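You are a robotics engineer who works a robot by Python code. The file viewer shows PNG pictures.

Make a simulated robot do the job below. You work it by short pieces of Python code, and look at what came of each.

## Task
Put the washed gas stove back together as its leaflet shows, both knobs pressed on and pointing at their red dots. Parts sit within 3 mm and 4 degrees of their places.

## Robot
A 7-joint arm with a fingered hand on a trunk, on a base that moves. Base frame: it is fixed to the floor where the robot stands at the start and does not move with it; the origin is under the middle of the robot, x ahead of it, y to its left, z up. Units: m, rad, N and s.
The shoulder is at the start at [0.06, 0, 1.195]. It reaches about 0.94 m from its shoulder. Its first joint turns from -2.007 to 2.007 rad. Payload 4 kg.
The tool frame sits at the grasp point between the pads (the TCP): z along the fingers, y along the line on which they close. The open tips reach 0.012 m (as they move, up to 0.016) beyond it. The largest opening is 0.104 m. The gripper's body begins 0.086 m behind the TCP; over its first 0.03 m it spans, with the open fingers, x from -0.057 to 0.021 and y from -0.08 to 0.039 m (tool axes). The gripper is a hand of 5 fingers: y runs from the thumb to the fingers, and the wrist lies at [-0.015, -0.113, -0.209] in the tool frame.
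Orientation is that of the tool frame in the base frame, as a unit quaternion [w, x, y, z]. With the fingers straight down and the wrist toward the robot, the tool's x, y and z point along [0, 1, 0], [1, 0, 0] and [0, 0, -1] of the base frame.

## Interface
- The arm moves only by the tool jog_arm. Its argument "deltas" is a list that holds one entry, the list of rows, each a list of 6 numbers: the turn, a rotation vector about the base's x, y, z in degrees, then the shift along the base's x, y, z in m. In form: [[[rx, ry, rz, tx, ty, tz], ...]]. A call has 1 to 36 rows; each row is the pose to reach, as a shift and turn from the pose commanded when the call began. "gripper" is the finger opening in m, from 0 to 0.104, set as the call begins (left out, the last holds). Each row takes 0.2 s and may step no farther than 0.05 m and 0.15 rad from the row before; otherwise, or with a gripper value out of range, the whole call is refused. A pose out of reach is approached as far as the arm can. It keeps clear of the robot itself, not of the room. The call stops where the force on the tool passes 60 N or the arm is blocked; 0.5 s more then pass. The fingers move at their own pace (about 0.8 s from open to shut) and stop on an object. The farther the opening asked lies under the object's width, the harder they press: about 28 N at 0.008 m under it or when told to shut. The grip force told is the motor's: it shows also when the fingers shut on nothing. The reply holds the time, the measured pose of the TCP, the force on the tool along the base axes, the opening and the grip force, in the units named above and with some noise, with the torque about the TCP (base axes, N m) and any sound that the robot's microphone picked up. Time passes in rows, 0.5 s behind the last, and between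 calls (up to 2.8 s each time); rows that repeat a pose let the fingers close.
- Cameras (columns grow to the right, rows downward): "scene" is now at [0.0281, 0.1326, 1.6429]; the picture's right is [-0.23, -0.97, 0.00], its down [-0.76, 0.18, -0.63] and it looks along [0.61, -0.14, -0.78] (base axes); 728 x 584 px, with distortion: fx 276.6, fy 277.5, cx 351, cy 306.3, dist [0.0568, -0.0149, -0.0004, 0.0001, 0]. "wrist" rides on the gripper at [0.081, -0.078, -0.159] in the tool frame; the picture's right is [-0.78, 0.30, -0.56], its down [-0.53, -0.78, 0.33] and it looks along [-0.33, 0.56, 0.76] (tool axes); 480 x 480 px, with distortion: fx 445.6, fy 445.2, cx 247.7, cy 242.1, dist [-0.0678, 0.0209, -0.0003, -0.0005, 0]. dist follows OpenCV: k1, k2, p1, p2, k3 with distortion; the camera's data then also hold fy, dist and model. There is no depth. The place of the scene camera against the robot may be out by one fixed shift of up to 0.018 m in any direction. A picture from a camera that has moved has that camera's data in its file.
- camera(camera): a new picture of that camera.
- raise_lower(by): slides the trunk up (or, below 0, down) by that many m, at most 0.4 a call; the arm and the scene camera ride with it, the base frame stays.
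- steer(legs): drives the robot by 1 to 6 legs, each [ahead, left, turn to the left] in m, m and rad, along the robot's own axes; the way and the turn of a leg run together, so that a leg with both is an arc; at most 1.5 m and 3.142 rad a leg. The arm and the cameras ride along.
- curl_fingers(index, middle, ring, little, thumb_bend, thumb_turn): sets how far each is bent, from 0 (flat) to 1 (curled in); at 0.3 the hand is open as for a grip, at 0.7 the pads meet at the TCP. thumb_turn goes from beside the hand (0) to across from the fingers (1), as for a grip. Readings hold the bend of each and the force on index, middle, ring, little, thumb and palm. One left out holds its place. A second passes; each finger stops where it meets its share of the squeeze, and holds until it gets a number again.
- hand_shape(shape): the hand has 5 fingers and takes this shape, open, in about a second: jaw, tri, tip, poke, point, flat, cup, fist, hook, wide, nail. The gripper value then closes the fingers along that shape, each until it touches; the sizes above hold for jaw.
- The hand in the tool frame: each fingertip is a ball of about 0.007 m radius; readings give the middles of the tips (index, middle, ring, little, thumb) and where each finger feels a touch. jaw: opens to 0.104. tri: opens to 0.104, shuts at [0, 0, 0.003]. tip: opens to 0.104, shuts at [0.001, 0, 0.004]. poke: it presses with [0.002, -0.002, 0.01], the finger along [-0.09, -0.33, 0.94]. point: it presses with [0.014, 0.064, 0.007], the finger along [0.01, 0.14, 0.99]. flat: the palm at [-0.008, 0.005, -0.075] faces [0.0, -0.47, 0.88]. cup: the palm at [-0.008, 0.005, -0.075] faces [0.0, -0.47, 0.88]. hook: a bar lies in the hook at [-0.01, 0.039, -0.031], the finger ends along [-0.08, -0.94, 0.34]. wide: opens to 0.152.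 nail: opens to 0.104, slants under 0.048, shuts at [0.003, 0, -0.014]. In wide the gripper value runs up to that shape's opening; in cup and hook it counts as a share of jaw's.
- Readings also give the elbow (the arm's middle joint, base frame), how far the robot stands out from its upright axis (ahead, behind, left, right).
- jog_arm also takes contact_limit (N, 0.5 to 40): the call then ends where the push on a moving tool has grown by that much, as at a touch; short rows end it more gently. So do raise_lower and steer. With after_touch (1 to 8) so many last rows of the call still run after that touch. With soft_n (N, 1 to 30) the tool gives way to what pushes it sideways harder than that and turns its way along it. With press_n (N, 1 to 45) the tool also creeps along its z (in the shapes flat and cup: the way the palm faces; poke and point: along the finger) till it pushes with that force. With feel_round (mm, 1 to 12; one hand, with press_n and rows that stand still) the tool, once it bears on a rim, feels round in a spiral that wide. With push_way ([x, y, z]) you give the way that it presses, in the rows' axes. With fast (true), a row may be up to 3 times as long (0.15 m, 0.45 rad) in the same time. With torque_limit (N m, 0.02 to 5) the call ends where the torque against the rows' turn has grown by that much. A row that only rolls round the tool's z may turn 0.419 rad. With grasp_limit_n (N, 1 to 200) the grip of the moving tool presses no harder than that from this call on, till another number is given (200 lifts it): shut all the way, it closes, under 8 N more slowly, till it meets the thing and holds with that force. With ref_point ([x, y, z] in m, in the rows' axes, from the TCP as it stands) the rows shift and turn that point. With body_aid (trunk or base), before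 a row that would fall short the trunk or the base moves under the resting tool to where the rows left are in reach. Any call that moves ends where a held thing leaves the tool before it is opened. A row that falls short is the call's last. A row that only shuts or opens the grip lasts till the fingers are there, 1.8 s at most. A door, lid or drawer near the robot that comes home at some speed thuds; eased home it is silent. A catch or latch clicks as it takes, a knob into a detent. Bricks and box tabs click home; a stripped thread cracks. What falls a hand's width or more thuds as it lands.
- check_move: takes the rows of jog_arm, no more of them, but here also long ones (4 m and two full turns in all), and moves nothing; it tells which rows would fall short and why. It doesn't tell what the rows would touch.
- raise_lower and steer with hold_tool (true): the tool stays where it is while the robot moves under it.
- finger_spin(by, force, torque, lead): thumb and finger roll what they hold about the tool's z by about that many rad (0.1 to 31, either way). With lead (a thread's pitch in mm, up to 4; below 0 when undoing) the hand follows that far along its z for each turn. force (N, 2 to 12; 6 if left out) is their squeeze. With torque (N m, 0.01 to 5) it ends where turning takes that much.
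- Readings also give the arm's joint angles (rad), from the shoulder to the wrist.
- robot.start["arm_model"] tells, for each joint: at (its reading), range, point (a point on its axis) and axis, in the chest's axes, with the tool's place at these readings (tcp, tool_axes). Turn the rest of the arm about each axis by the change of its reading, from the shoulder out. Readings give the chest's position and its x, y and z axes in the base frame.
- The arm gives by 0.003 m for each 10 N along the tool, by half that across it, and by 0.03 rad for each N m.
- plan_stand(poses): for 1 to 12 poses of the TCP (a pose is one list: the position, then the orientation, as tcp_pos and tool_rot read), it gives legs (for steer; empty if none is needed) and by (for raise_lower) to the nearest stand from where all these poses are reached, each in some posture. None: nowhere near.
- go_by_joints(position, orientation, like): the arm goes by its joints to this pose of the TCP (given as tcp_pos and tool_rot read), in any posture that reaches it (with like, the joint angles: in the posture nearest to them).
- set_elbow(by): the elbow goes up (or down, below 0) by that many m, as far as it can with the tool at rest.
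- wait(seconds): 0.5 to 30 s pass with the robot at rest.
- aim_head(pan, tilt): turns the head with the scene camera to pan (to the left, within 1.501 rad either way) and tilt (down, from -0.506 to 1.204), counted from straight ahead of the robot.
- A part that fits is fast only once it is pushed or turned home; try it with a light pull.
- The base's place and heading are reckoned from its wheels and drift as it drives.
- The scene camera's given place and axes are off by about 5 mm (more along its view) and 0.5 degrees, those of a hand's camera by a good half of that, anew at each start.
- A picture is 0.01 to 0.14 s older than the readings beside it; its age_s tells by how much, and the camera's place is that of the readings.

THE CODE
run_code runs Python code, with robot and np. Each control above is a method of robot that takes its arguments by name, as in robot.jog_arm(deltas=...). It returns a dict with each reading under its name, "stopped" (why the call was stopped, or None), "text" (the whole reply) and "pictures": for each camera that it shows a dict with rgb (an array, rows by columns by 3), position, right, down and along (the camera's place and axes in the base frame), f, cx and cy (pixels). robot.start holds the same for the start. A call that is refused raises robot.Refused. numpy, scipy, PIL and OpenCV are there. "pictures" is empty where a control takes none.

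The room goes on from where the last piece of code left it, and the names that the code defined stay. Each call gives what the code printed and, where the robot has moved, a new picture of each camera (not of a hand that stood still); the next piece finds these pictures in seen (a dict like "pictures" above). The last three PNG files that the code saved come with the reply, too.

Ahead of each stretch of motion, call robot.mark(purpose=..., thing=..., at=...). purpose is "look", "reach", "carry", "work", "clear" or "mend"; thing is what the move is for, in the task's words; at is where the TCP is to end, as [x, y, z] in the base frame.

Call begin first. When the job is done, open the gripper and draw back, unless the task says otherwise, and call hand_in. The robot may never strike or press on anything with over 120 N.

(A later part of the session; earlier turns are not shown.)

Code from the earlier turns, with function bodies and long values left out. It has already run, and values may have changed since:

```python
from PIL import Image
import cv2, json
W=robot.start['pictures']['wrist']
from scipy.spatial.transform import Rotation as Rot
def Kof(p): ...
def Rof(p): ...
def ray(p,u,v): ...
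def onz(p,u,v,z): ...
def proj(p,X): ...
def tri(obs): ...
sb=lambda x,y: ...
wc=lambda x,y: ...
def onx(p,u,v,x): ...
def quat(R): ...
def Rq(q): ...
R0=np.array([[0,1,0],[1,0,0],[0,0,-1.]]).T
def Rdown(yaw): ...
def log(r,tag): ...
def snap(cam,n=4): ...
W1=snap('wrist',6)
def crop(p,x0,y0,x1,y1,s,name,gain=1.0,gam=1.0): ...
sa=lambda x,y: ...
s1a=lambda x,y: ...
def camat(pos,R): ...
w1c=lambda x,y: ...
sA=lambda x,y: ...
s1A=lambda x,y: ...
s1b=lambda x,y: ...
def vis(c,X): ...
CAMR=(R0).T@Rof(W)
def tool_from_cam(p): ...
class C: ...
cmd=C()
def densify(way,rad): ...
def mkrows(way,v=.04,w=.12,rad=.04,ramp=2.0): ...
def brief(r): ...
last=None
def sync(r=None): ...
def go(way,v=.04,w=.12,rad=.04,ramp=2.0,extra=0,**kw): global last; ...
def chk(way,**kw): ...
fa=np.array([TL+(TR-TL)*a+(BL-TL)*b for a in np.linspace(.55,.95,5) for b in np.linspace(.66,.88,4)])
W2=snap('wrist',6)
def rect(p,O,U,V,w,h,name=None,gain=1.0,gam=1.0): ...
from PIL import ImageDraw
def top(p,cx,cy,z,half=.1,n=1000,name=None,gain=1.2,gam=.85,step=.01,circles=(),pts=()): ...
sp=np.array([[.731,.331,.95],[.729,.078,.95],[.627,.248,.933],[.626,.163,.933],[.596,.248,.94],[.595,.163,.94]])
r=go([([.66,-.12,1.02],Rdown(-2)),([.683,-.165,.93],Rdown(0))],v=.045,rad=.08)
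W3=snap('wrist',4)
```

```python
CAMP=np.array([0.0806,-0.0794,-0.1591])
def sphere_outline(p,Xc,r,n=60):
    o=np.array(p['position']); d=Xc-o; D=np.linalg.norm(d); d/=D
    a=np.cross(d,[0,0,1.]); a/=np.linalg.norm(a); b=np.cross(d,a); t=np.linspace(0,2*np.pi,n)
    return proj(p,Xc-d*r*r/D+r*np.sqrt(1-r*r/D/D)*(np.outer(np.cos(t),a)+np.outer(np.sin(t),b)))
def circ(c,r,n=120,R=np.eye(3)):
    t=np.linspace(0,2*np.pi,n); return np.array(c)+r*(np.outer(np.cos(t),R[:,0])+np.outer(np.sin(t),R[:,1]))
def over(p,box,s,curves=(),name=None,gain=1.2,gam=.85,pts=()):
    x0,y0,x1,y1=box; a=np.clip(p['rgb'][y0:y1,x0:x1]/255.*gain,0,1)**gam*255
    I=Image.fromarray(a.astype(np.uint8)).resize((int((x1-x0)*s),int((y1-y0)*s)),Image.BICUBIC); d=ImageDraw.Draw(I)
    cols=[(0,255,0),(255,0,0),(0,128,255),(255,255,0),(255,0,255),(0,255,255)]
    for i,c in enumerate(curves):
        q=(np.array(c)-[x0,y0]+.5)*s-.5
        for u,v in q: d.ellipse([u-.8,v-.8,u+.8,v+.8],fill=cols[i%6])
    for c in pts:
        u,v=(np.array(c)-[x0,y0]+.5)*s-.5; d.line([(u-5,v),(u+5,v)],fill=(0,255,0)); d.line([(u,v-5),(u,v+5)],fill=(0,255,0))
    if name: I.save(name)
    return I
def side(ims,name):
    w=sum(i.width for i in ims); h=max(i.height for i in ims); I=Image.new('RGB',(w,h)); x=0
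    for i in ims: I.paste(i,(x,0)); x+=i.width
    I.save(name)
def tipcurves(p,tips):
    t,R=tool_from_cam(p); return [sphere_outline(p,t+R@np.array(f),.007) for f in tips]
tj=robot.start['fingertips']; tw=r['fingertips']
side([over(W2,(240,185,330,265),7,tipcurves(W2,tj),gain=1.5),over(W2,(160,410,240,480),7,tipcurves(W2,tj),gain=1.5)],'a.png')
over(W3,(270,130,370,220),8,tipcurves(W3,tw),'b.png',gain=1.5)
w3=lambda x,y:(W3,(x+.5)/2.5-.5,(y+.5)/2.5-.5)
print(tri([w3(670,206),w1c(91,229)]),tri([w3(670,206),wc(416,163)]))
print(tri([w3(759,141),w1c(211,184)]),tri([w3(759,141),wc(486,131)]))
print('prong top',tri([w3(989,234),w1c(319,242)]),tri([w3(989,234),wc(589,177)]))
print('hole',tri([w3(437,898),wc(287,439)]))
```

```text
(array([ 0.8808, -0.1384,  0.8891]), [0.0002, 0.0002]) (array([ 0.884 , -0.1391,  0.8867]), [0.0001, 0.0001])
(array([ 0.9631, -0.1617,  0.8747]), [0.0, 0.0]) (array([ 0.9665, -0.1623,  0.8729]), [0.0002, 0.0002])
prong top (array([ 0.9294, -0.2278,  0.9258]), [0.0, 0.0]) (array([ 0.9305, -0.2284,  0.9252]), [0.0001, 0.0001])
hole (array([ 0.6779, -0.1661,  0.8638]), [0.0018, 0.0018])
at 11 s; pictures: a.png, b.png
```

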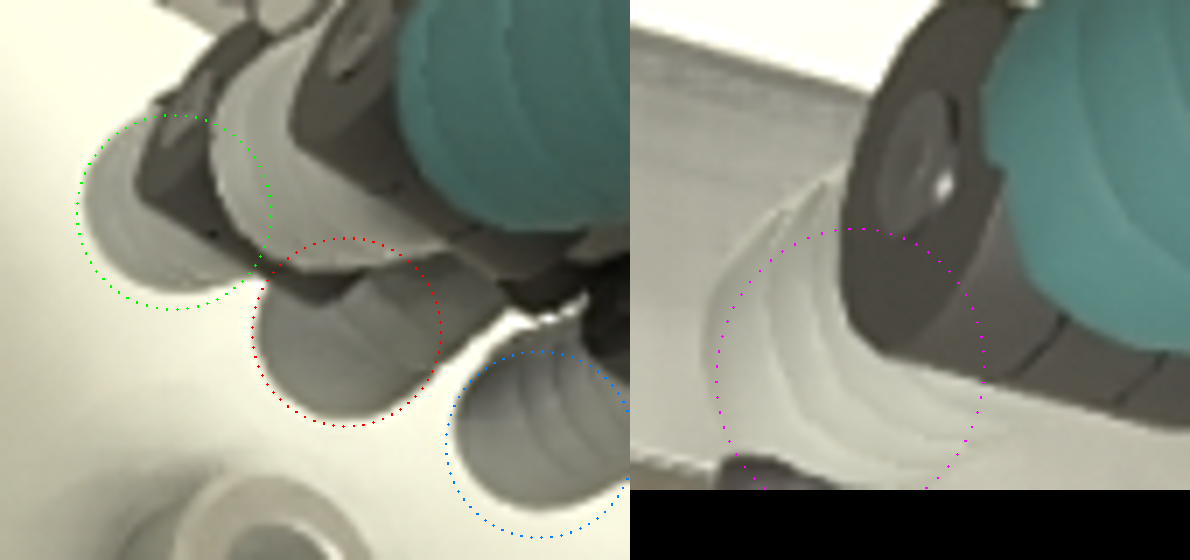

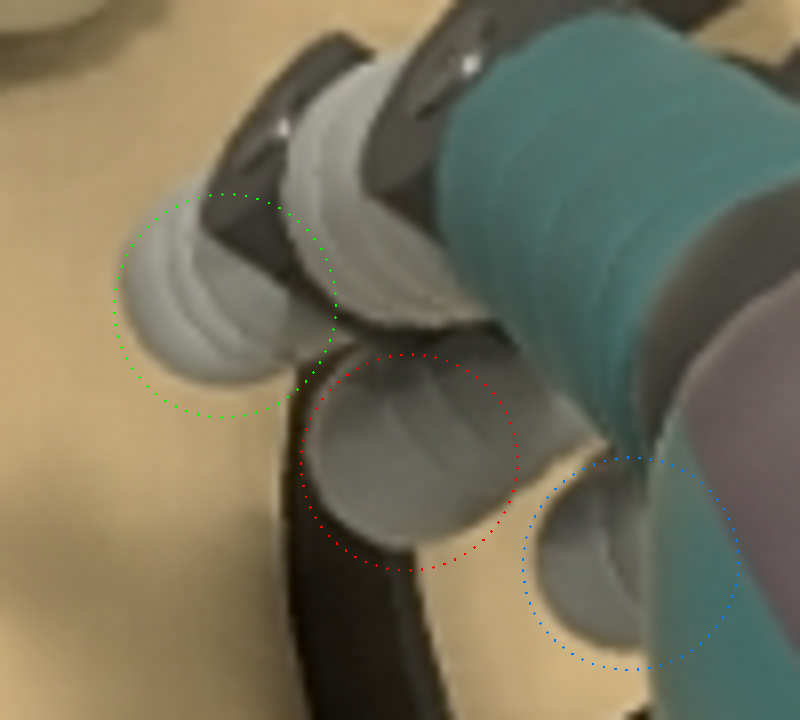

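```python
from scipy.optimize import least_squares
from scipy.ndimage import map_coordinates, gaussian_filter1d
def feat(p,kind):
    a=p['rgb'].astype(float)
    if kind=='rb': return a[...,0]-a[...,2]
    if kind=='sat': return 100*(a[...,0]-a[...,2])/(a.sum(2)/3+10)
    if kind=='g': return a.mean(2)
    if kind=='red': return a[...,0]-a[...,1]
def edges(p,c,r,kind,pol,win=5,n=90,arc=None,thr=3,msk=None,R=np.eye(3)):
    F=feat(p,kind); t=np.linspace(0,2*np.pi,n,endpoint=False)
    if arc is not None:
        dg=np.degrees(t); m=np.zeros(n,bool)
        for a0,a1 in arc: m|=((dg-a0)%360)<=((a1-a0)%360)
        t=t[m]
    e=np.outer(np.cos(t),R[:,0])+np.outer(np.sin(t),R[:,1]); q=proj(p,np.array(c)+r*e)
    e2=np.outer(-np.sin(t),R[:,0])+np.outer(np.cos(t),R[:,1]); tg=proj(p,np.array(c)+r*e+1e-4*e2)-q
    nn=np.c_[tg[:,1],-tg[:,0]]; nn/=np.linalg.norm(nn,axis=1)[:,None]
    out=proj(p,np.array(c)+(r+1e-4)*e)-q; nn*=np.sign((nn*out).sum(1))[:,None]
    s=np.arange(-win,win+.01,.25); res=[]; H,Wd=F.shape
    for qi,ni in zip(q,nn):
        xy=qi+s[:,None]*ni
        if xy.min()<1 or xy[:,0].max()>Wd-2 or xy[:,1].max()>H-2: continue
        if msk is not None and msk[int(qi[1]),int(qi[0])]: continue
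        v=map_coordinates(F,[xy[:,1],xy[:,0]],order=1); g=gaussian_filter1d(v,2.5,order=1,mode='nearest')*4
        g=np.abs(g) if pol==0 else g*pol
        k=np.argmax(g)
        if k<2 or k>len(s)-3 or g[k]<thr: continue
        dk=(g[k-1]-g[k+1])/(2*(g[k-1]-2*g[k]+g[k+1])+1e-12); res.append(qi+(s[k]+dk*.25)*ni)
    return np.array(res).reshape(-1,2)
def rays(p,uv):
    n=cv2.undistortPointsIter(np.array(uv,float).reshape(-1,1,2),Kof(p),np.array(p['dist'],float),None,None,(3,50,1e-10))[:,0]
    return np.c_[n,np.ones(len(n))]@Rof(p).T
def cres(p,uv,c,r):
    d=rays(p,uv); o=np.array(p['position']); t=(c[2]-o[2])/d[:,2]; X=o+d*t[:,None]
    return (np.hypot(X[:,0]-c[0],X[:,1]-c[1])-r)/t*p['f']
def fitc(views,c,r,fix=(),iters=3,win=5,verbose=True):
    x=np.array(list(c)+[r],float); free=[i for i in range(4) if 'xyzr'[i] not in fix]
    for it in range(iters):
        E=[edges(v[0],x[:3],x[3],v[1],v[2],win=win if it==0 else max(2.5,win/2),**(v[3] if len(v)>3 else {})) for v in views]
        def f(z):
            y=x.copy(); y[free]=z; return np.concatenate([cres(v[0],e,y[:3],y[3]) for v,e in zip(views,E) if len(e)])
        s=least_squares(f,x[free],loss='cauchy',f_scale=.4,x_scale=1e-3); x[free]=s.x
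    if verbose: print('fit',x,'n',[len(e) for e in E],'med',np.median(np.abs(s.fun)).round(2))
    return x,E
top(W3,.683,-.165,.867,.09,name='a.png',circles=[(.683,-.165,.0745)])
```

```text
at 11 s; pictures: a.png
```

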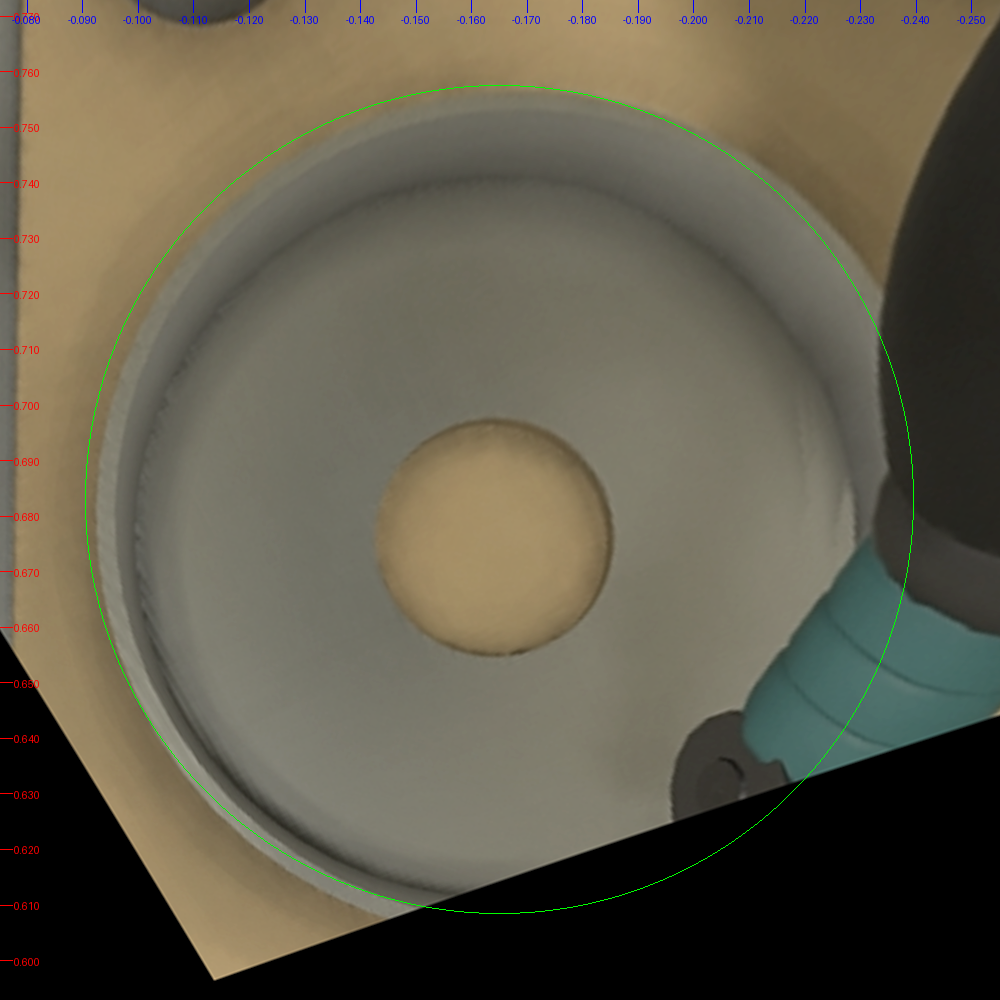

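```python
xr,E=fitc([(W3,'sat',1,dict(arc=[(-55,160)])),(W1,'sat',1,dict(arc=[(-130,-50)]))],[.681,-.168,.867],.0755,fix='',win=8)
xr2,E2=fitc([(W3,'sat',1,dict(arc=[(-55,160)])),(W,'sat',1)],[.681,-.168,.867],.0755,win=8)
xh,E3=fitc([(W3,'sat',-1),(W,'sat',-1)],[.681,-.167,.857],.022,win=8)
for z in (.862,.865,.868,.871): fitc([(W3,'sat',1,dict(arc=[(-55,160)]))],[.681,-.168,z],.0755,fix='z',win=10)
for z in (.852,.855,.858): fitc([(W3,'sat',-1)],[.680,-.167,z],.022,fix='z',win=10)
# mat edges / corner for table height
print('mat corner',tri([w1c(119,73),wc(402,42)]))
side([over(W3,(20,210,310,480),2.6,[E[0],proj(W3,circ(xr[:3],xr[3])),E3[0]]),over(W1,(0,170,60,310),5,[E[1],proj(W1,circ(xr[:3],xr[3]))])],'a.png')
```

```text
fit [ 0.6781 -0.1665  0.8729  0.0744] n [53, 13] med 0.13
fit [ 0.6773 -0.1655  0.8756  0.0735] n [54, 90] med 0.6
fit [ 0.6771 -0.1651  0.8642  0.0217] n [90, 90] med 0.24
fit [ 0.6819 -0.1708  0.862   0.0782] n [53] med 0.1
fit [ 0.6808 -0.1696  0.865   0.0771] n [53] med 0.1
fit [ 0.6798 -0.1684  0.868   0.0761] n [53] med 0.11
fit [ 0.6788 -0.1672  0.871   0.0751] n [53] med 0.1
fit [ 0.681  -0.1696  0.852   0.0228] n [90] med 0.09
fit [ 0.6801 -0.1685  0.855   0.0225] n [90] med 0.09
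fit [ 0.6791 -0.1673  0.858   0.0223] n [90] med 0.09
mat corner (array([ 1.005 , -0.0841,  0.8565]), [0.0003, 0.0003])
at 11 s; pictures: a.png
```

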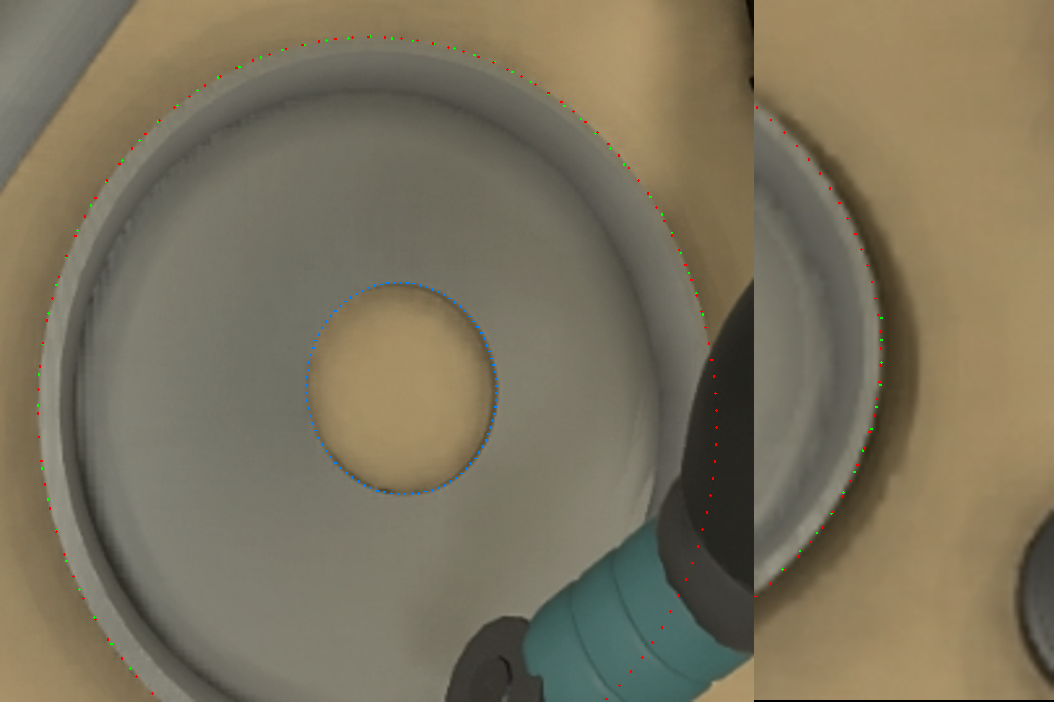

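```python
DC=np.array([-0.53,-0.78,0.33])*0.0012   # true camera offset in tool frame
DR=np.eye(3)
def tool_from_cam(p):
    if 'tool' in p: return p['tool']
    R=Rof(p)@CAMR.T; return np.array(p['position'])-R@CAMP,R
def fix(p):
    t,R=tool_from_cam(p); p['tool']=(t,R); p['position']=t+R@(CAMP+DC); p['right'],p['down'],p['along']=(R@CAMR@DR).T; return p
WS=[W1,W2,W3]
for p in WS+[W]: fix(p)
def wsnap(n=3):
    p=fix(snap('wrist',n)); WS.append(p); t,R=p['tool']
    print('W%d tcp'%len(WS),t,'err mm',((t-cmd.p)*1000).round(1),'deg',Rot.from_matrix(R@cmd.R.T).as_rotvec(degrees=True).round(2)); return p
sync()
r=go([([.677,-.164,.878],Rdown(0))],v=.025)
W4=wsnap()
for z in (.871,.873,.875): fitc([(W4,'sat',1,dict(arc=[(-25,150)]))],[.677,-.167,z],.0744,fix='z',win=10)
xr,E=fitc([(W4,'sat',1,dict(arc=[(-25,150)])),(W3,'sat',1,dict(arc=[(-55,160)])),(W1,'sat',1,dict(arc=[(-130,-50)]))],[.677,-.167,.873],.0744,win=8)
xh,E3=fitc([(W3,'sat',-1),(W4,'sat',-1)],[.677,-.167,.86],.022,win=8)
print(r['fingertips'])
```

```text
{'stopped': None, 'time_s': 12.8, 'tcp_pos': [0.6755, -0.1651, 0.878], 'ft_force': [-1.1, 0.1, -1.1], 'ft_torque': [0.02, 0.0, 0.01], 'grip_width': 0.1516, 'grip_force': 0.0, 'finger forces': [0.1, 0.0, 0.1, 0.0, 0.0, 0.0], 'joint angles': [0.937, 1.087, 0.794, 2.101, -2.562, 0.552, 1.857]}
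   joints allow a turn about the tool's z of [2.094, -5.76]
W4 tcp [ 0.6768 -0.1663  0.8785] err mm [-0.2 -2.3  0.5] deg [-0.09  0.09 -0.1 ]
fit [ 0.6782 -0.17    0.871   0.0759] n [44] med 0.12
fit [ 0.6772 -0.1689  0.873   0.0749] n [44] med 0.12
fit [ 0.6762 -0.1679  0.875   0.074 ] n [44] med 0.12
fit [ 0.6771 -0.1671  0.8728  0.0744] n [44, 53, 13] med 0.29
fit [ 0.6753 -0.1648  0.8663  0.0214] n [90, 90] med 0.28
[[0.0059, 0.0827, -0.0141], [-0.0111, 0.0831, -0.0131], [-0.0271, 0.0841, -0.0174], [-0.0469, 0.0781, -0.0382], [-0.0003, -0.0826, -0.0149]]
at 13 s; pictures: scene, wrist
```

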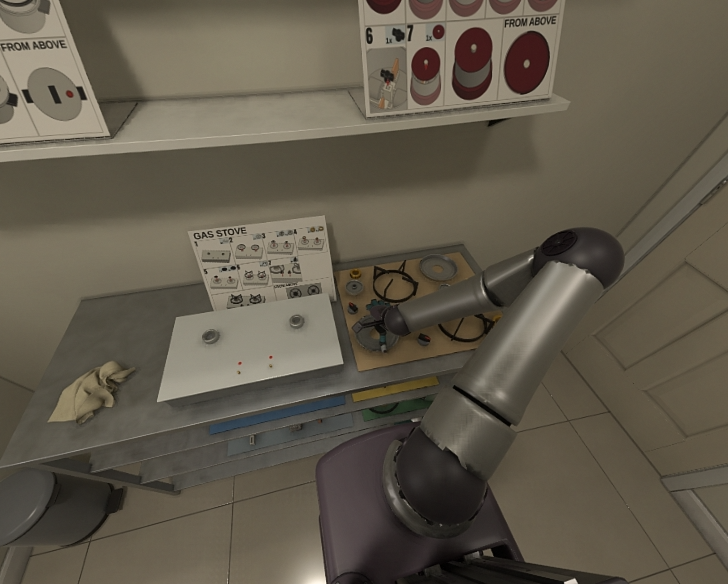

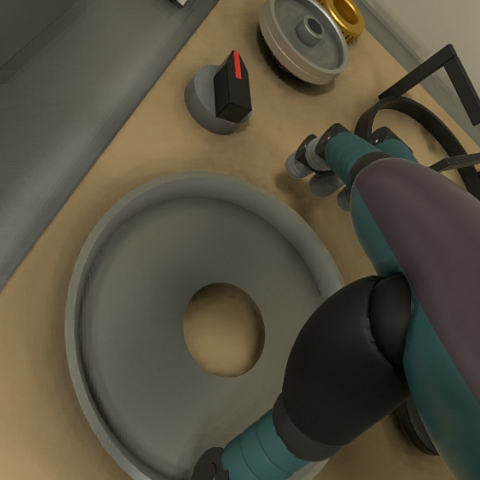

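```python
cmd.p=np.array([.677,-.1664,.878])
r=go([([.677,-.1655,.8585],Rdown(0))],v=.005,ramp=1,contact_limit=4)
if not r['stopped']:
    r=robot.jog_arm(deltas=[[[0]*6]],gripper=0.12,grasp_limit_n=15); brief(r); print(r['fingertips'])
W5=wsnap()
```

```text
{'stopped': None, 'time_s': 14.4, 'tcp_pos': [0.6745, -0.1647, 0.8601], 'ft_force': [0.2, 0.9, 2.1], 'ft_torque': [0.04, 0.14, 0.0], 'grip_width': 0.1516, 'grip_force': 0.1, 'finger forces': [0.0, 0.0, 0.0, 0.0, 1.7, 0.0], 'joint angles': [0.939, 1.154, 0.785, 2.084, -2.608, 0.583, 1.859]}
   touch [None, None, None, None, [-0.0013, -0.0745, -0.0139]]
   joints allow a turn about the tool's z of [2.094, -5.76]
{'stopped': None, 'time_s': 15.2, 'tcp_pos': [0.6757, -0.1656, 0.8616], 'ft_force': [1.0, -0.3, 6.2], 'ft_torque': [0.02, 0.49, -0.02], 'grip_width': 0.144, 'grip_force': 5.0, 'finger forces': [3.3, 0.0, 1.0, 0.1, 7.0, 0.1], 'joint angles': [0.932, 1.143, 0.782, 2.082, -2.592, 0.576, 1.854]}
   mean force [0.6, 0.09, 4.24]
   touch [[0.006, 0.0702, -0.0144], None, [-0.026, 0.0672, -0.0144], None, [0.0001, -0.077, -0.0124]]
   joints allow a turn about the tool's z of [2.094, -5.76]
[[0.0059, 0.0759, -0.0092], [-0.0107, 0.076, -0.007], [-0.0284, 0.0717, -0.0078], [-0.0429, 0.0674, -0.0264], [0.0009, -0.0828, -0.0153]]
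W5 tcp [ 0.6757 -0.1658  0.8608] err mm [-1.3 -0.3  2.3] deg [-0.06  0.51 -0.08]
at 15 s; pictures: scene, wrist
```

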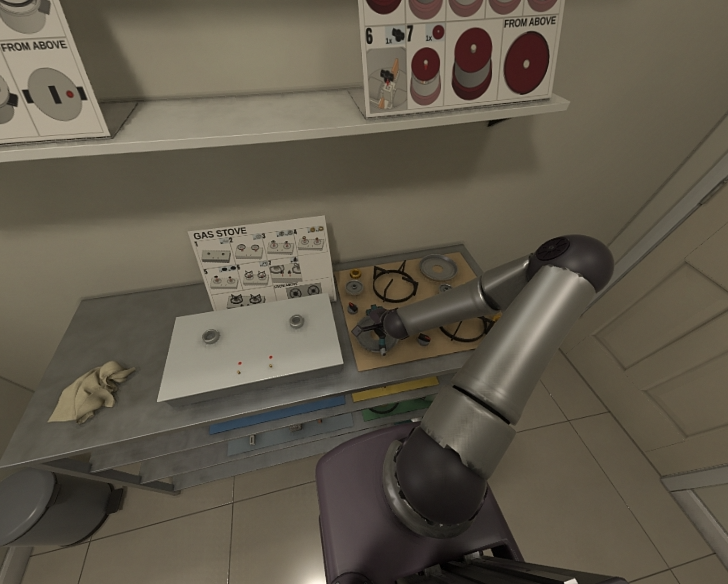

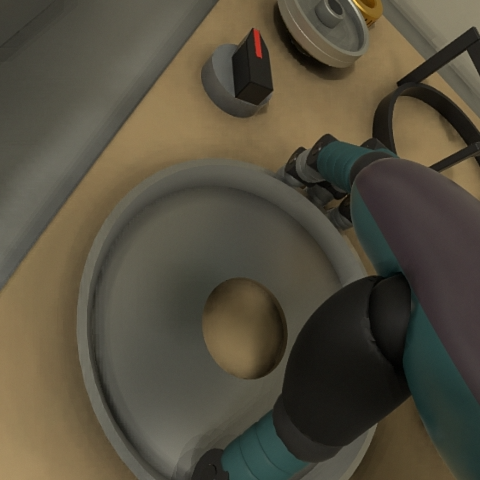

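```python
for z in (.872,.873,.874): xr,E=fitc([(W5,'sat',1,dict(arc=[(5,160)]))],[.675,-.167,z],.0744,fix='z',win=10)
xr,E=fitc([(W5,'sat',1,dict(arc=[(5,160)]))],[.675,-.167,.873],.074,fix='r',win=10)
t,R=W5['tool']; print('pan in tool',R.T@(xr[:3]-t))
for z in (.860,.863,.866): xh,E3=fitc([(W5,'sat',-1)],[.675,-.167,z],.022,fix='z',win=10)
over(W5,(60,120,400,480),3,tipcurves(W5,r['fingertips'])+[proj(W5,circ(xr[:3],xr[3]))],'a.png',gain=1.5)
```

```text
fit [ 0.6742 -0.1698  0.872   0.0752] n [36] med 0.11
fit [ 0.6737 -0.1692  0.873   0.0746] n [36] med 0.11
fit [ 0.6732 -0.1687  0.874   0.0741] n [36] med 0.11
fit [ 0.673  -0.1685  0.8743  0.074 ] n [36] med 0.11
pan in tool [-0.0028 -0.0027 -0.0135]
fit [ 0.6741 -0.1695  0.86    0.0222] n [90] med 0.15
fit [ 0.6726 -0.1679  0.863   0.0218] n [90] med 0.15
fit [ 0.6712 -0.1663  0.866   0.0213] n [90] med 0.15
at 15 s; pictures: a.png
```

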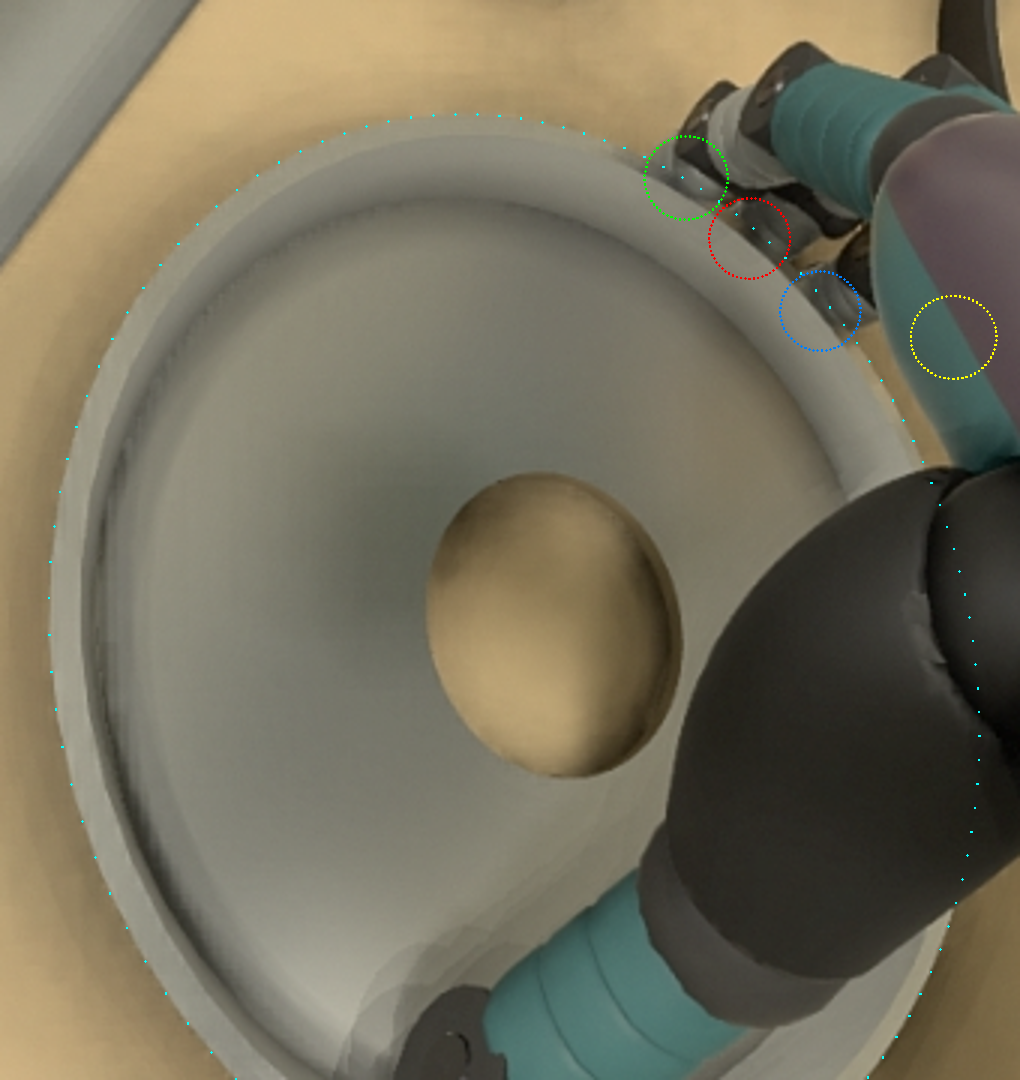

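```python
def blob(p,u,v,kind='red',rad=15,thr=.5):
    F=feat(p,kind); y,x=np.mgrid[:F.shape[0],:F.shape[1]]; m=(x-u)**2+(y-v)**2<rad*rad
    hi=np.percentile(F[m],99); lo=np.median(F[m]); w=np.clip((F-lo)/(hi-lo)*2-.5,0,1)*m
    return (w*x).sum()/w.sum(),(w*y).sum()/w.sum()
obs=[(W3,*blob(W3,192,127,rad=20)),(W4,*blob(W4,238,65,rad=22)),(W5,*blob(W5,257,43,rad=24)),(W,*blob(W,126,84,rad=12))]
print([o[1:] for o in obs]); X,e=tri(obs[:2]+obs[3:]); print(X,e)
for o in obs: print(onz(*o,X[2]))
print(tri(obs[:3]),tri(obs[:2]))
```

```text
[(np.float64(191.31328235143332), np.float64(126.64352544110733)), (np.float64(236.93993506493504), np.float64(64.78630460448642)), (np.float64(257.1831727154672), np.float64(42.956359784020236)), (np.float64(124.99316521329249), np.float64(82.80956870139052))]
[ 0.8039 -0.1096  0.8826] [0.0014, 0.0009, 0.0012]
[ 0.8024 -0.1087  0.8826]
[ 0.8039 -0.1105  0.8826]
[ 0.8029 -0.1105  0.8826]
[ 0.8056 -0.1094  0.8826]
(array([ 0.8007, -0.1096,  0.8844]), [0.0011, 0.0007, 0.0007]) (array([ 0.7985, -0.109 ,  0.8867]), [0.0008, 0.0008])
at 15 s; pictures: none, as the robot has not moved
```

```python
def Rt(yaw,pitch=0,roll=0):  # pitch<0 lowers the thumb side
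    return Rot.from_euler('z',yaw,degrees=True).as_matrix()@Rot.from_euler('y',pitch,degrees=True).as_matrix()@Rot.from_euler('x',roll,degrees=True).as_matrix()@R0
robot.mark(purpose='mend',thing='drip pan',at=[.672,-.1655,.858])
r=go([([.673,-.1655,.8605],Rt(0,0)),([.672,-.1655,.858],Rt(0,-2.3))],v=.003,w=.015,rad=.001,ramp=1,gripper=.152,contact_limit=5)
print(r['fingertips'])
if not r['stopped']:
    r=robot.jog_arm(deltas=[[[0]*6]],gripper=0.12,grasp_limit_n=15); brief(r); print(r['fingertips'])
W6=wsnap()
```

```text
{'stopped': None, 'time_s': 17.1, 'tcp_pos': [0.6711, -0.1643, 0.8591], 'ft_force': [0.0, -0.8, 5.1], 'ft_torque': [-0.01, 0.36, 0.01], 'grip_width': 0.1491, 'grip_force': 0.1, 'finger forces': [0.8, 0.4, 0.5, 0.0, 6.1, 0.0], 'joint angles': [0.979, 1.185, 0.806, 2.11, -2.681, 0.627, 1.878]}
   touch [[0.0059, 0.074, -0.014], [-0.0099, 0.0741, -0.0141], [-0.0259, 0.0704, -0.0147], None, [0.0006, -0.0722, -0.0165]]
   joints allow a turn about the tool's z of [2.094, -5.76]
[[0.0071, 0.0801, -0.0128], [-0.0115, 0.0795, -0.0098], [-0.0287, 0.0772, -0.0112], [-0.0427, 0.0692, -0.0293], [0.0003, -0.0843, -0.0161]]
{'stopped': None, 'time_s': 17.9, 'tcp_pos': [0.671, -0.164, 0.8592], 'ft_force': [0.3, -0.6, 6.4], 'ft_torque': [0.02, 0.5, -0.01], 'grip_width': 0.1481, 'grip_force': 4.6, 'finger forces': [2.0, 1.3, 1.4, 0.1, 8.6, 0.0], 'joint angles': [0.977, 1.183, 0.806, 2.11, -2.676, 0.625, 1.876]}
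   mean force [-0.6, 0.6, 6.25]
   touch [[0.0061, 0.0744, -0.014], [-0.0106, 0.0742, -0.0151], [-0.0257, 0.0709, -0.0146], None, [0.0004, -0.0723, -0.016]]
   joints allow a turn about the tool's z of [2.094, -5.76]
[[0.0058, 0.0807, -0.0119], [-0.0106, 0.0789, -0.0102], [-0.0275, 0.0763, -0.0109], [-0.0427, 0.0692, -0.0293], [0.0007, -0.0836, -0.0155]]
W6 tcp [ 0.672  -0.1656  0.8607] err mm [-0.  -0.1  2.7] deg [-0.03  0.8  -0.1 ]
at 18 s; pictures: scene, wrist
```

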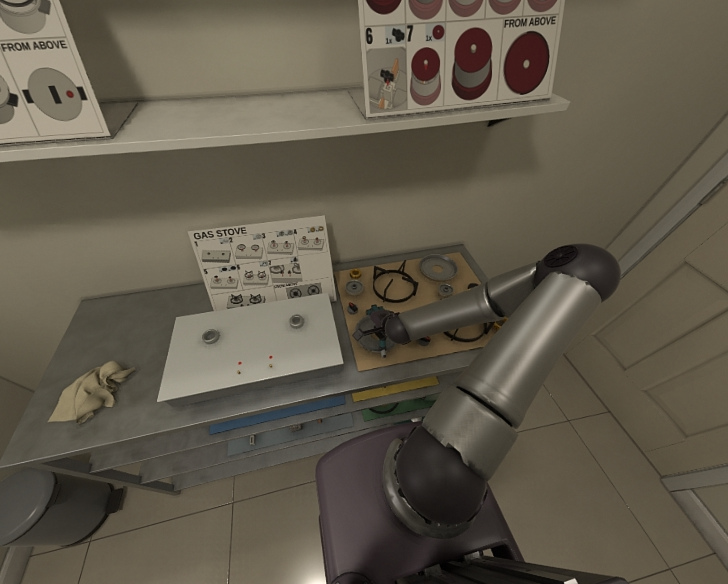

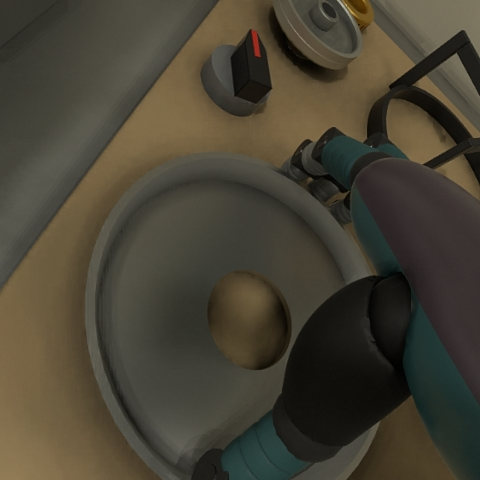

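```python
robot.mark(purpose='carry',thing='drip pan',at=[.672,-.1655,.885])
r=go([([.672,-.1655,.885],Rt(0,-2.3))],v=.008,ramp=1); print(r['fingertips'])
W7=wsnap()
```

```text
{'stopped': 'stopped in row 5: the held thing left the tool; the commanded pose is now the measured one', 'time_s': 19.4, 'tcp_pos': [0.6714, -0.1668, 0.8784], 'ft_force': [-1.4, 0.1, 3.3], 'ft_torque': [-0.04, 0.21, -0.03], 'grip_width': 0.1302, 'grip_force': 7.8, 'finger forces': [0.1, 0.1, 0.1, 0.0, 3.2, 0.0], 'joint angles': [0.997, 1.134, 0.833, 2.138, -2.646, 0.613, 1.869]}
   touch [None, None, None, None, [0.0002, -0.0735, 0.0007]]
   joints allow a turn about the tool's z of [1.92, -5.76]
   stopped in row 5 the held thing left the tool; the commanded pose is now the measured one
[[0.0061, 0.0671, -0.0029], [-0.0113, 0.0697, -0.0031], [-0.0282, 0.0697, -0.0064], [-0.0427, 0.061, -0.0216], [0.0002, -0.0735, -0.0052]]
W7 tcp [ 0.6699 -0.166   0.8796] err mm [0. 0. 0.] deg [0. 0. 0.]
at 19 s; pictures: scene, wrist
```

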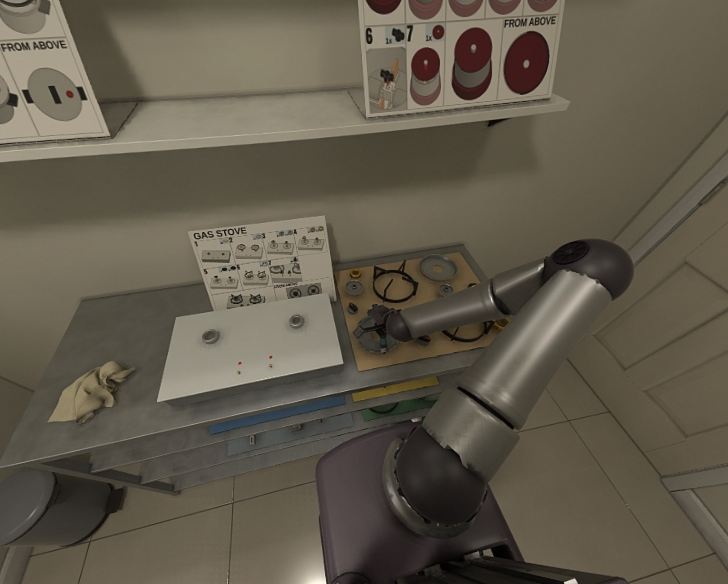

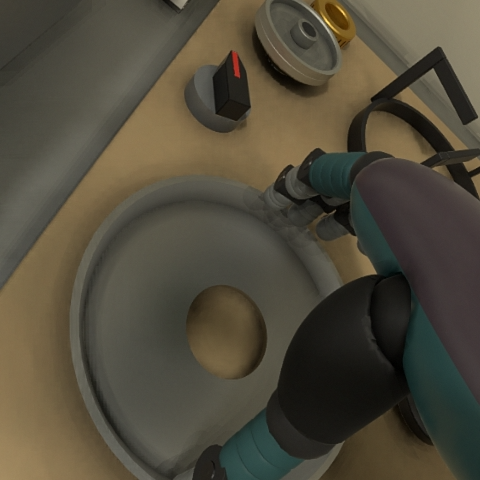

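```python
xr,E=fitc([(W7,'sat',1,dict(arc=[(10,150)]))],[.675,-.167,.873],.0744,fix='z',win=10)
pan=xr[:3].copy()
def u(yaw): return np.array([np.cos(np.radians(yaw)),np.sin(np.radians(yaw)),0])
for yaw in (30,45):
    pp=pan-.0695*u(yaw); pp[2]=.905
    tg=np.array([.731,.331,1.0])-.07*u(yaw)
    way=[(cmd.p+[0,0,.025],cmd.R),(pp,Rt(yaw,0)),(pp-[0,0,.04],Rt(yaw,-3)),(pp+[0,0,0.0],Rt(yaw,-30)),(pp+[0,.03,.1],Rt(yaw,-35)),(tg,Rt(yaw,-35)),(tg-[0,0,.05],Rt(yaw,-35))]
    rows=[list(Rot.from_matrix(R@cmd.R.T).as_rotvec(degrees=True))+list(p-cmd.p) for p,R in way]
    print(robot.check_move(deltas=[[[float(x) for x in r_] for r_ in rows]])['text'])
```

```text
fit [ 0.6712 -0.1706  0.873   0.0754] n [35] med 0.09
every row is in reach
fingertips at the last pose, as now bent (base frame): [[0.714, 0.328, 0.988], [0.725, 0.315, 0.988], [0.731, 0.298, 0.99], [0.724, 0.278, 1.0], [0.618, 0.266, 0.909]]
every row is in reach
fingertips at the last pose, as now bent (base frame): [[0.716, 0.324, 0.988], [0.729, 0.313, 0.988], [0.739, 0.299, 0.99], [0.738, 0.278, 1.0], [0.638, 0.238, 0.909]]
at 19 s; pictures: scene, wrist
```

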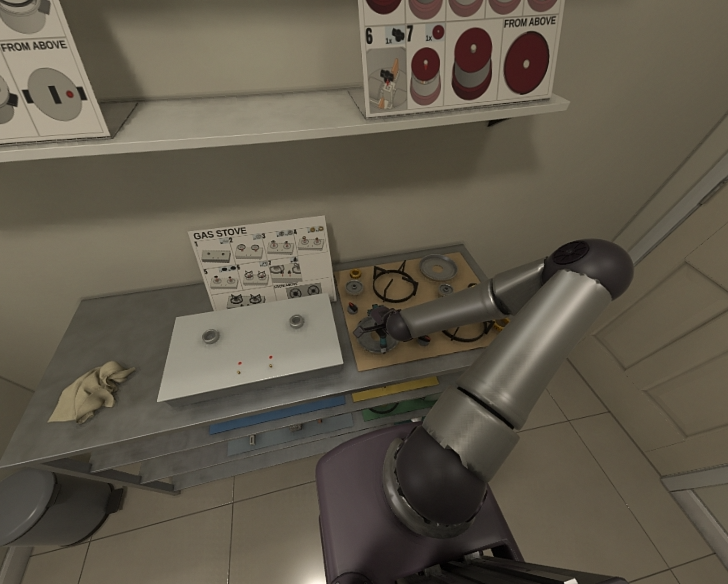

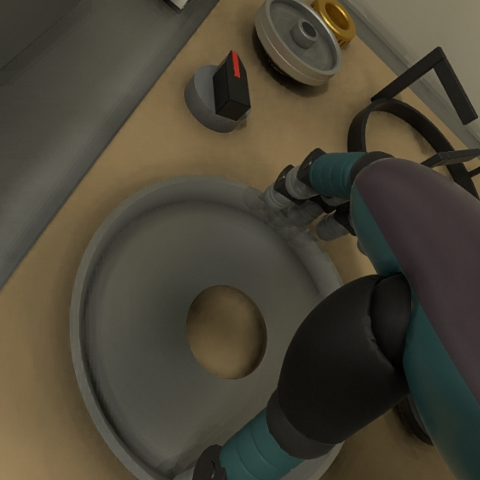

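```python
yaw=40; pp=pan-.0695*u(yaw); pp[2]=.905
robot.mark(purpose='mend',thing='drip pan',at=list(pp))
r=go([(cmd.p+[0,0,.025],cmd.R),(pp,Rt(yaw,0))],v=.03,rad=.015)
r=robot.hand_shape(shape='tri'); print(r['fingertips'],r['bend'])
W8=wsnap()
xr,E=fitc([(W8,'sat',1,dict(arc=[(40,200)]))],pan,.0744,fix='z',win=10)
over(W8,(0,0,480,480),2,[E[0],proj(W8,circ(xr[:3],xr[3]))],'a.png')
```

```text
{'stopped': 'stopped in row 2: the held thing left the tool; the commanded pose is now the measured one', 'time_s': 20.4, 'tcp_pos': [0.6697, -0.1658, 0.8803], 'ft_force': [0.4, -0.3, 0.4], 'ft_torque': [-0.05, 0.0, 0.0], 'grip_width': 0.1196, 'grip_force': 0.0, 'finger forces': [0.0, 0.0, 0.0, 0.0, 0.0, 0.0], 'joint angles': [0.993, 1.117, 0.834, 2.138, -2.616, 0.599, 1.857]}
   joints allow a turn about the tool's z of [2.094, -5.76]
   stopped in row 2 the held thing left the tool; the commanded pose is now the measured one
[[0.0091, 0.0589, 0.0036], [-0.0095, 0.0598, 0.0044], [-0.0249, -0.008, -0.0497], [-0.0375, -0.0088, -0.0578], [-0.0003, -0.0627, 0.0]] [0.31, 0.3, 0.92, 0.93, 0.26, 0.97]
W8 tcp [ 0.6705 -0.1652  0.8828] err mm [0.3 1.4 2.6] deg [-0.11  0.13  0.1 ]
fit [ 0.6851 -0.1636  0.873   0.075 ] n [37] med 0.11
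at 21 s; pictures: scene, wrist, a.png
```

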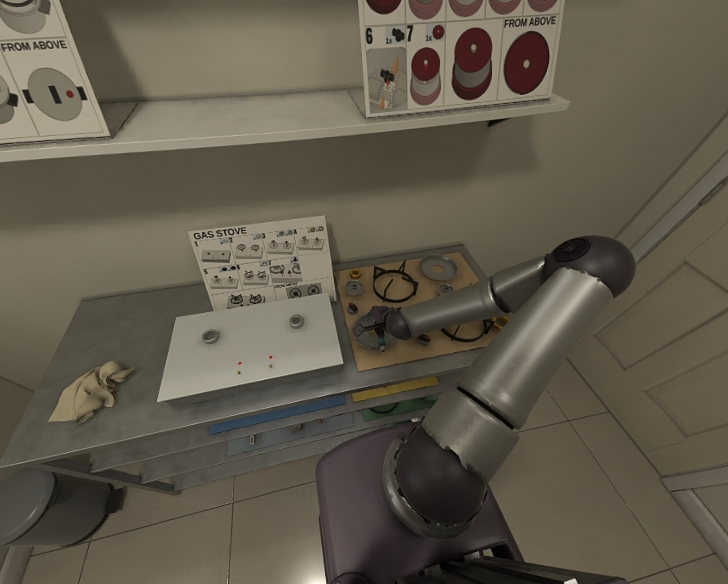

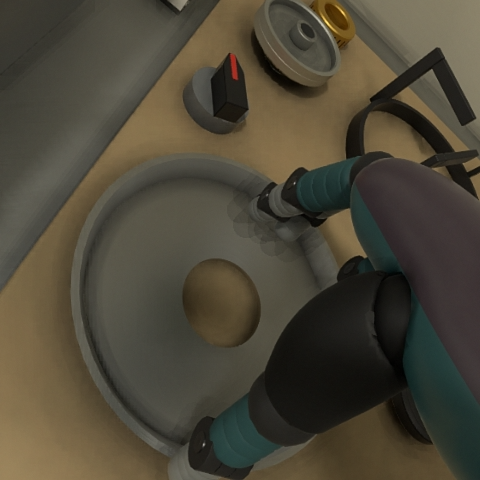

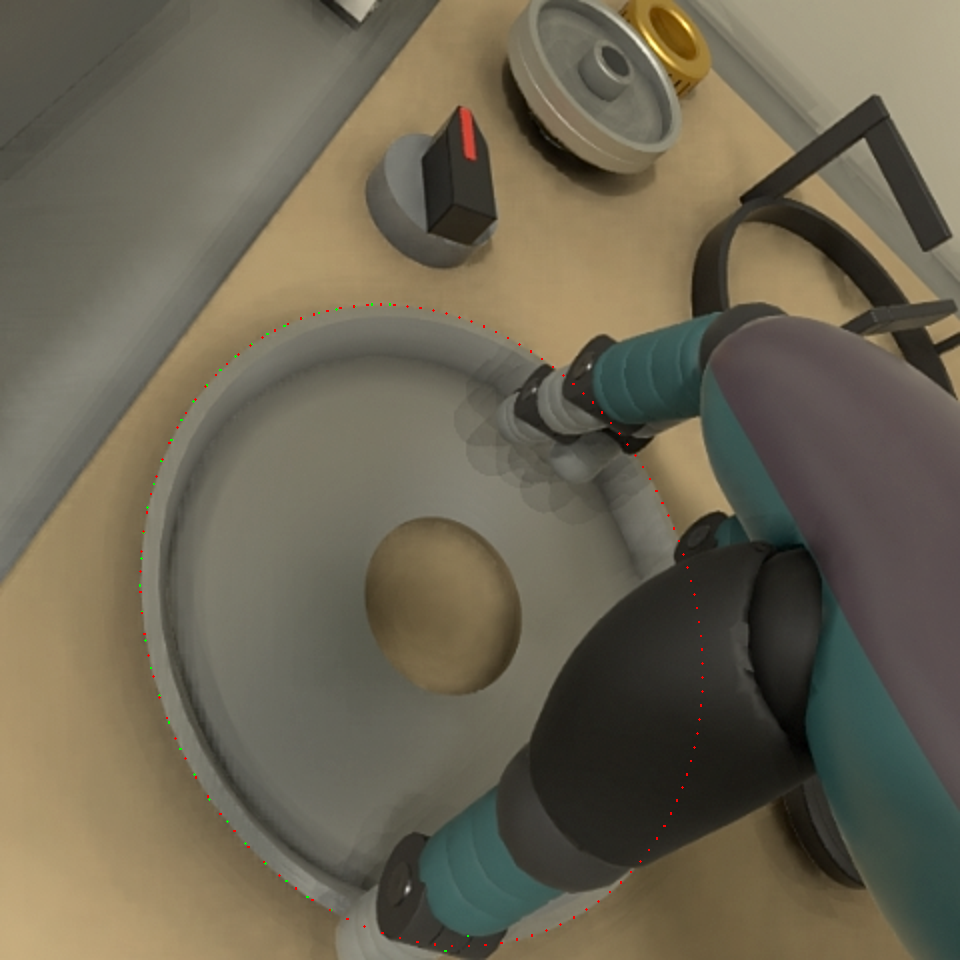

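```python
class Stop(Exception): pass
def go(way,v=.04,w=.12,rad=.04,ramp=2.0,extra=0,ok=False,**kw):
    global last
    rows=mkrows(way,v,w,rad,ramp); rows+=[rows[-1]]*extra
    r=robot.jog_arm(deltas=[rows],**kw); last=r; brief(r)
    if r['stopped'] or any(k in kw for k in('press_n','soft_n')): sync()
    else: cmd.p,cmd.R=np.array(way[-1][0],float),way[-1][1]
    if r['stopped'] and not ok: raise Stop(r['stopped'])
    return r
pan=xr[:3].copy(); pp=pan-.0695*u(yaw); pp[2]=.905
robot.mark(purpose='reach',thing='drip pan',at=list(pp))
r=go([(cmd.p+[0,0,.025],cmd.R),(pp,Rt(yaw,0))],v=.03,rad=.015,gripper=.104)
W9=wsnap()
xr,E=fitc([(W9,'sat',1,dict(arc=[(40,200)]))],pan,.0744,fix='z',win=10)
over(W9,(0,0,480,480),2,[E[0],proj(W9,circ(xr[:3],xr[3]))],'a.png')
```

```text
{'stopped': None, 'time_s': 23.7, 'tcp_pos': [0.6319, -0.2085, 0.9045], 'ft_force': [-0.8, -1.1, -0.7], 'ft_torque': [-0.01, 0.01, -0.01], 'grip_width': 0.0967, 'grip_force': 0.1, 'finger forces': [0.0, 0.0, 0.0, 0.1, 0.0, 0.1], 'joint angles': [1.08, 0.915, 0.635, 2.016, -2.464, -0.236, 1.105]}
   joints allow a turn about the tool's z of [2.793, -4.887]
W9 tcp [ 0.6311 -0.2071  0.9047] err mm [-0.7  1.2 -0.3] deg [ 0.05 -0.04 -0.02]
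fit [ 0.6864 -0.1612  0.873   0.0744] n [37] med 0.18
at 25 s; pictures: scene, wrist, a.png
```

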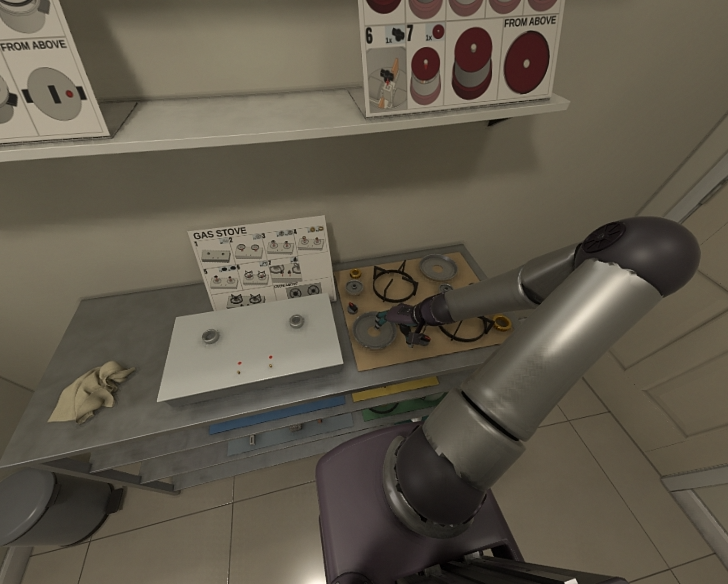

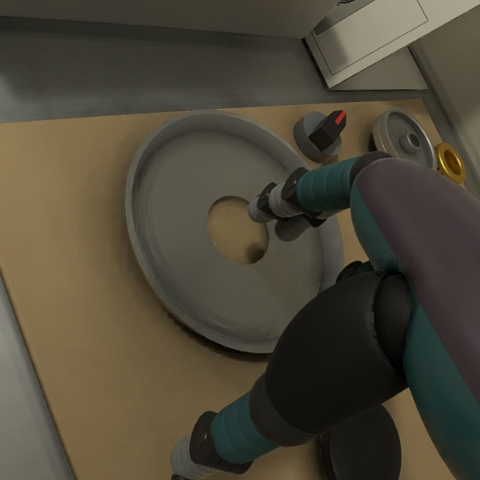

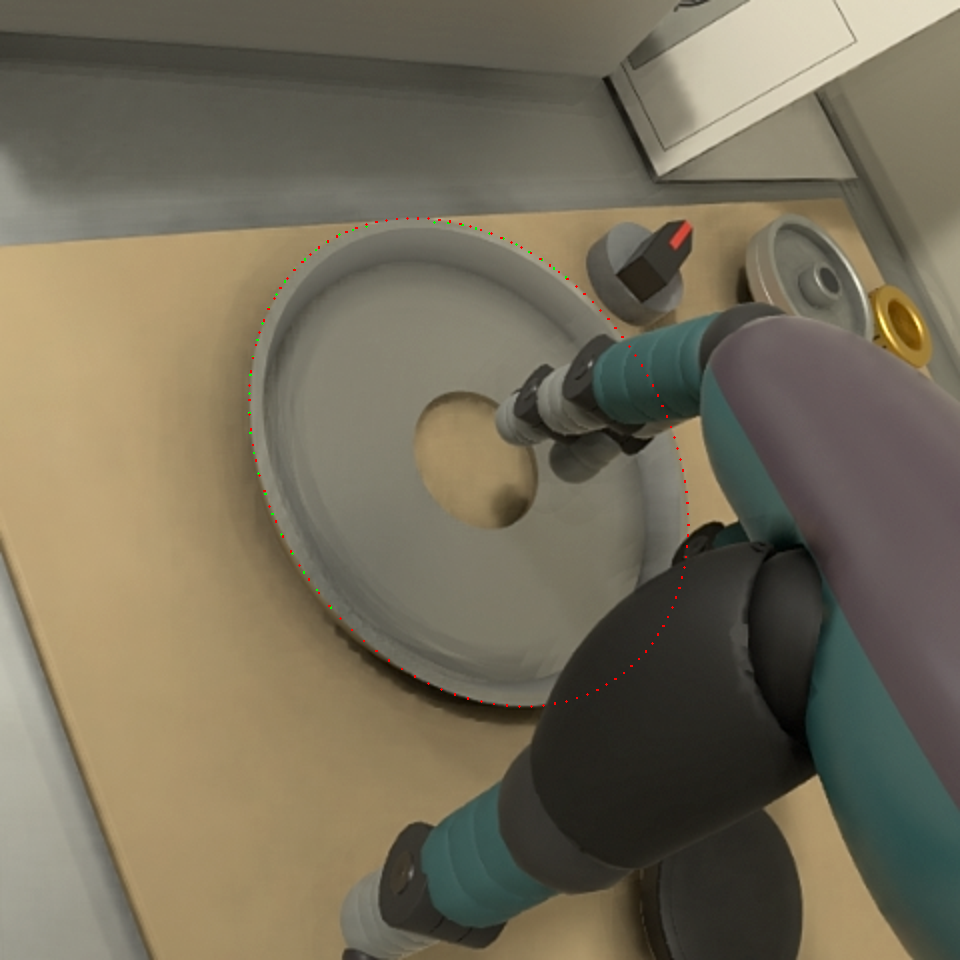

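```python
pan=np.array([.686,-.162,.873]); pp=pan-.070*u(yaw)
at=lambda p,z:np.array([p[0],p[1],z])
robot.mark(purpose='reach',thing='drip pan',at=list(at(pp,.872)))
r=go([(at(pp,.891),Rt(yaw,-3))],v=.006,ramp=1,gripper=.02); print(r['fingertips'])
r=go([(at(pp,.868),Rt(yaw,-3))],v=.004,ramp=1,contact_limit=2.5,ok=True); print(r['fingertips'])
W10=wsnap()
```

```text
{'stopped': None, 'time_s': 27.3, 'tcp_pos': [0.6303, -0.2064, 0.8913], 'ft_force': [0.5, -0.3, 0.1], 'ft_torque': [0.0, 0.02, 0.01], 'grip_width': 0.0234, 'grip_force': 2.5, 'finger forces': [0.1, 0.0, 0.0, 0.1, 0.0, 0.0], 'joint angles': [1.152, 1.009, 0.682, 2.012, -2.405, -0.204, 0.956]}
   joints allow a turn about the tool's z of [2.793, -4.887]
[[0.009, 0.0168, 0.0047], [-0.0084, 0.0174, 0.0044], [-0.0247, -0.0068, -0.0549], [-0.0361, -0.0085, -0.0621], [0.0001, -0.0182, 0.003]]
{'stopped': "stopped in row 7: the force on the tool changed by as much as was asked; the commanded pose now lies on the row's line, as far along as the tool got", 'time_s': 29.2, 'tcp_pos': [0.6326, -0.2057, 0.8731], 'ft_force': [-0.7, 0.4, 1.2], 'ft_torque': [-0.01, 0.0, -0.02], 'grip_width': 0.0205, 'grip_force': 0.1, 'finger forces': [0.0, 1.0, 0.0, 0.0, 0.0, 0.0], 'joint angles': [1.157, 1.075, 0.684, 1.995, -2.4, -0.169, 0.909]}
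   touch [None, [-0.0124, 0.0154, 0.0112], None, None, None]
   joints allow a turn about the tool's z of [2.793, -4.887]
   stopped in row 7 the force on the tool changed by as much as was asked; the commanded pose now lies on the row's line, as far along as the tool got
[[0.0078, 0.0168, 0.0042], [-0.0096, 0.017, 0.0039], [-0.0247, -0.0068, -0.0549], [-0.0361, -0.0085, -0.0621], [-0.0004, -0.0176, 0.0035]]
W10 tcp [ 0.6314 -0.2053  0.8732] err mm [0. 0. 0.] deg [0. 0. 0.]
at 29 s; pictures: scene, wrist
```

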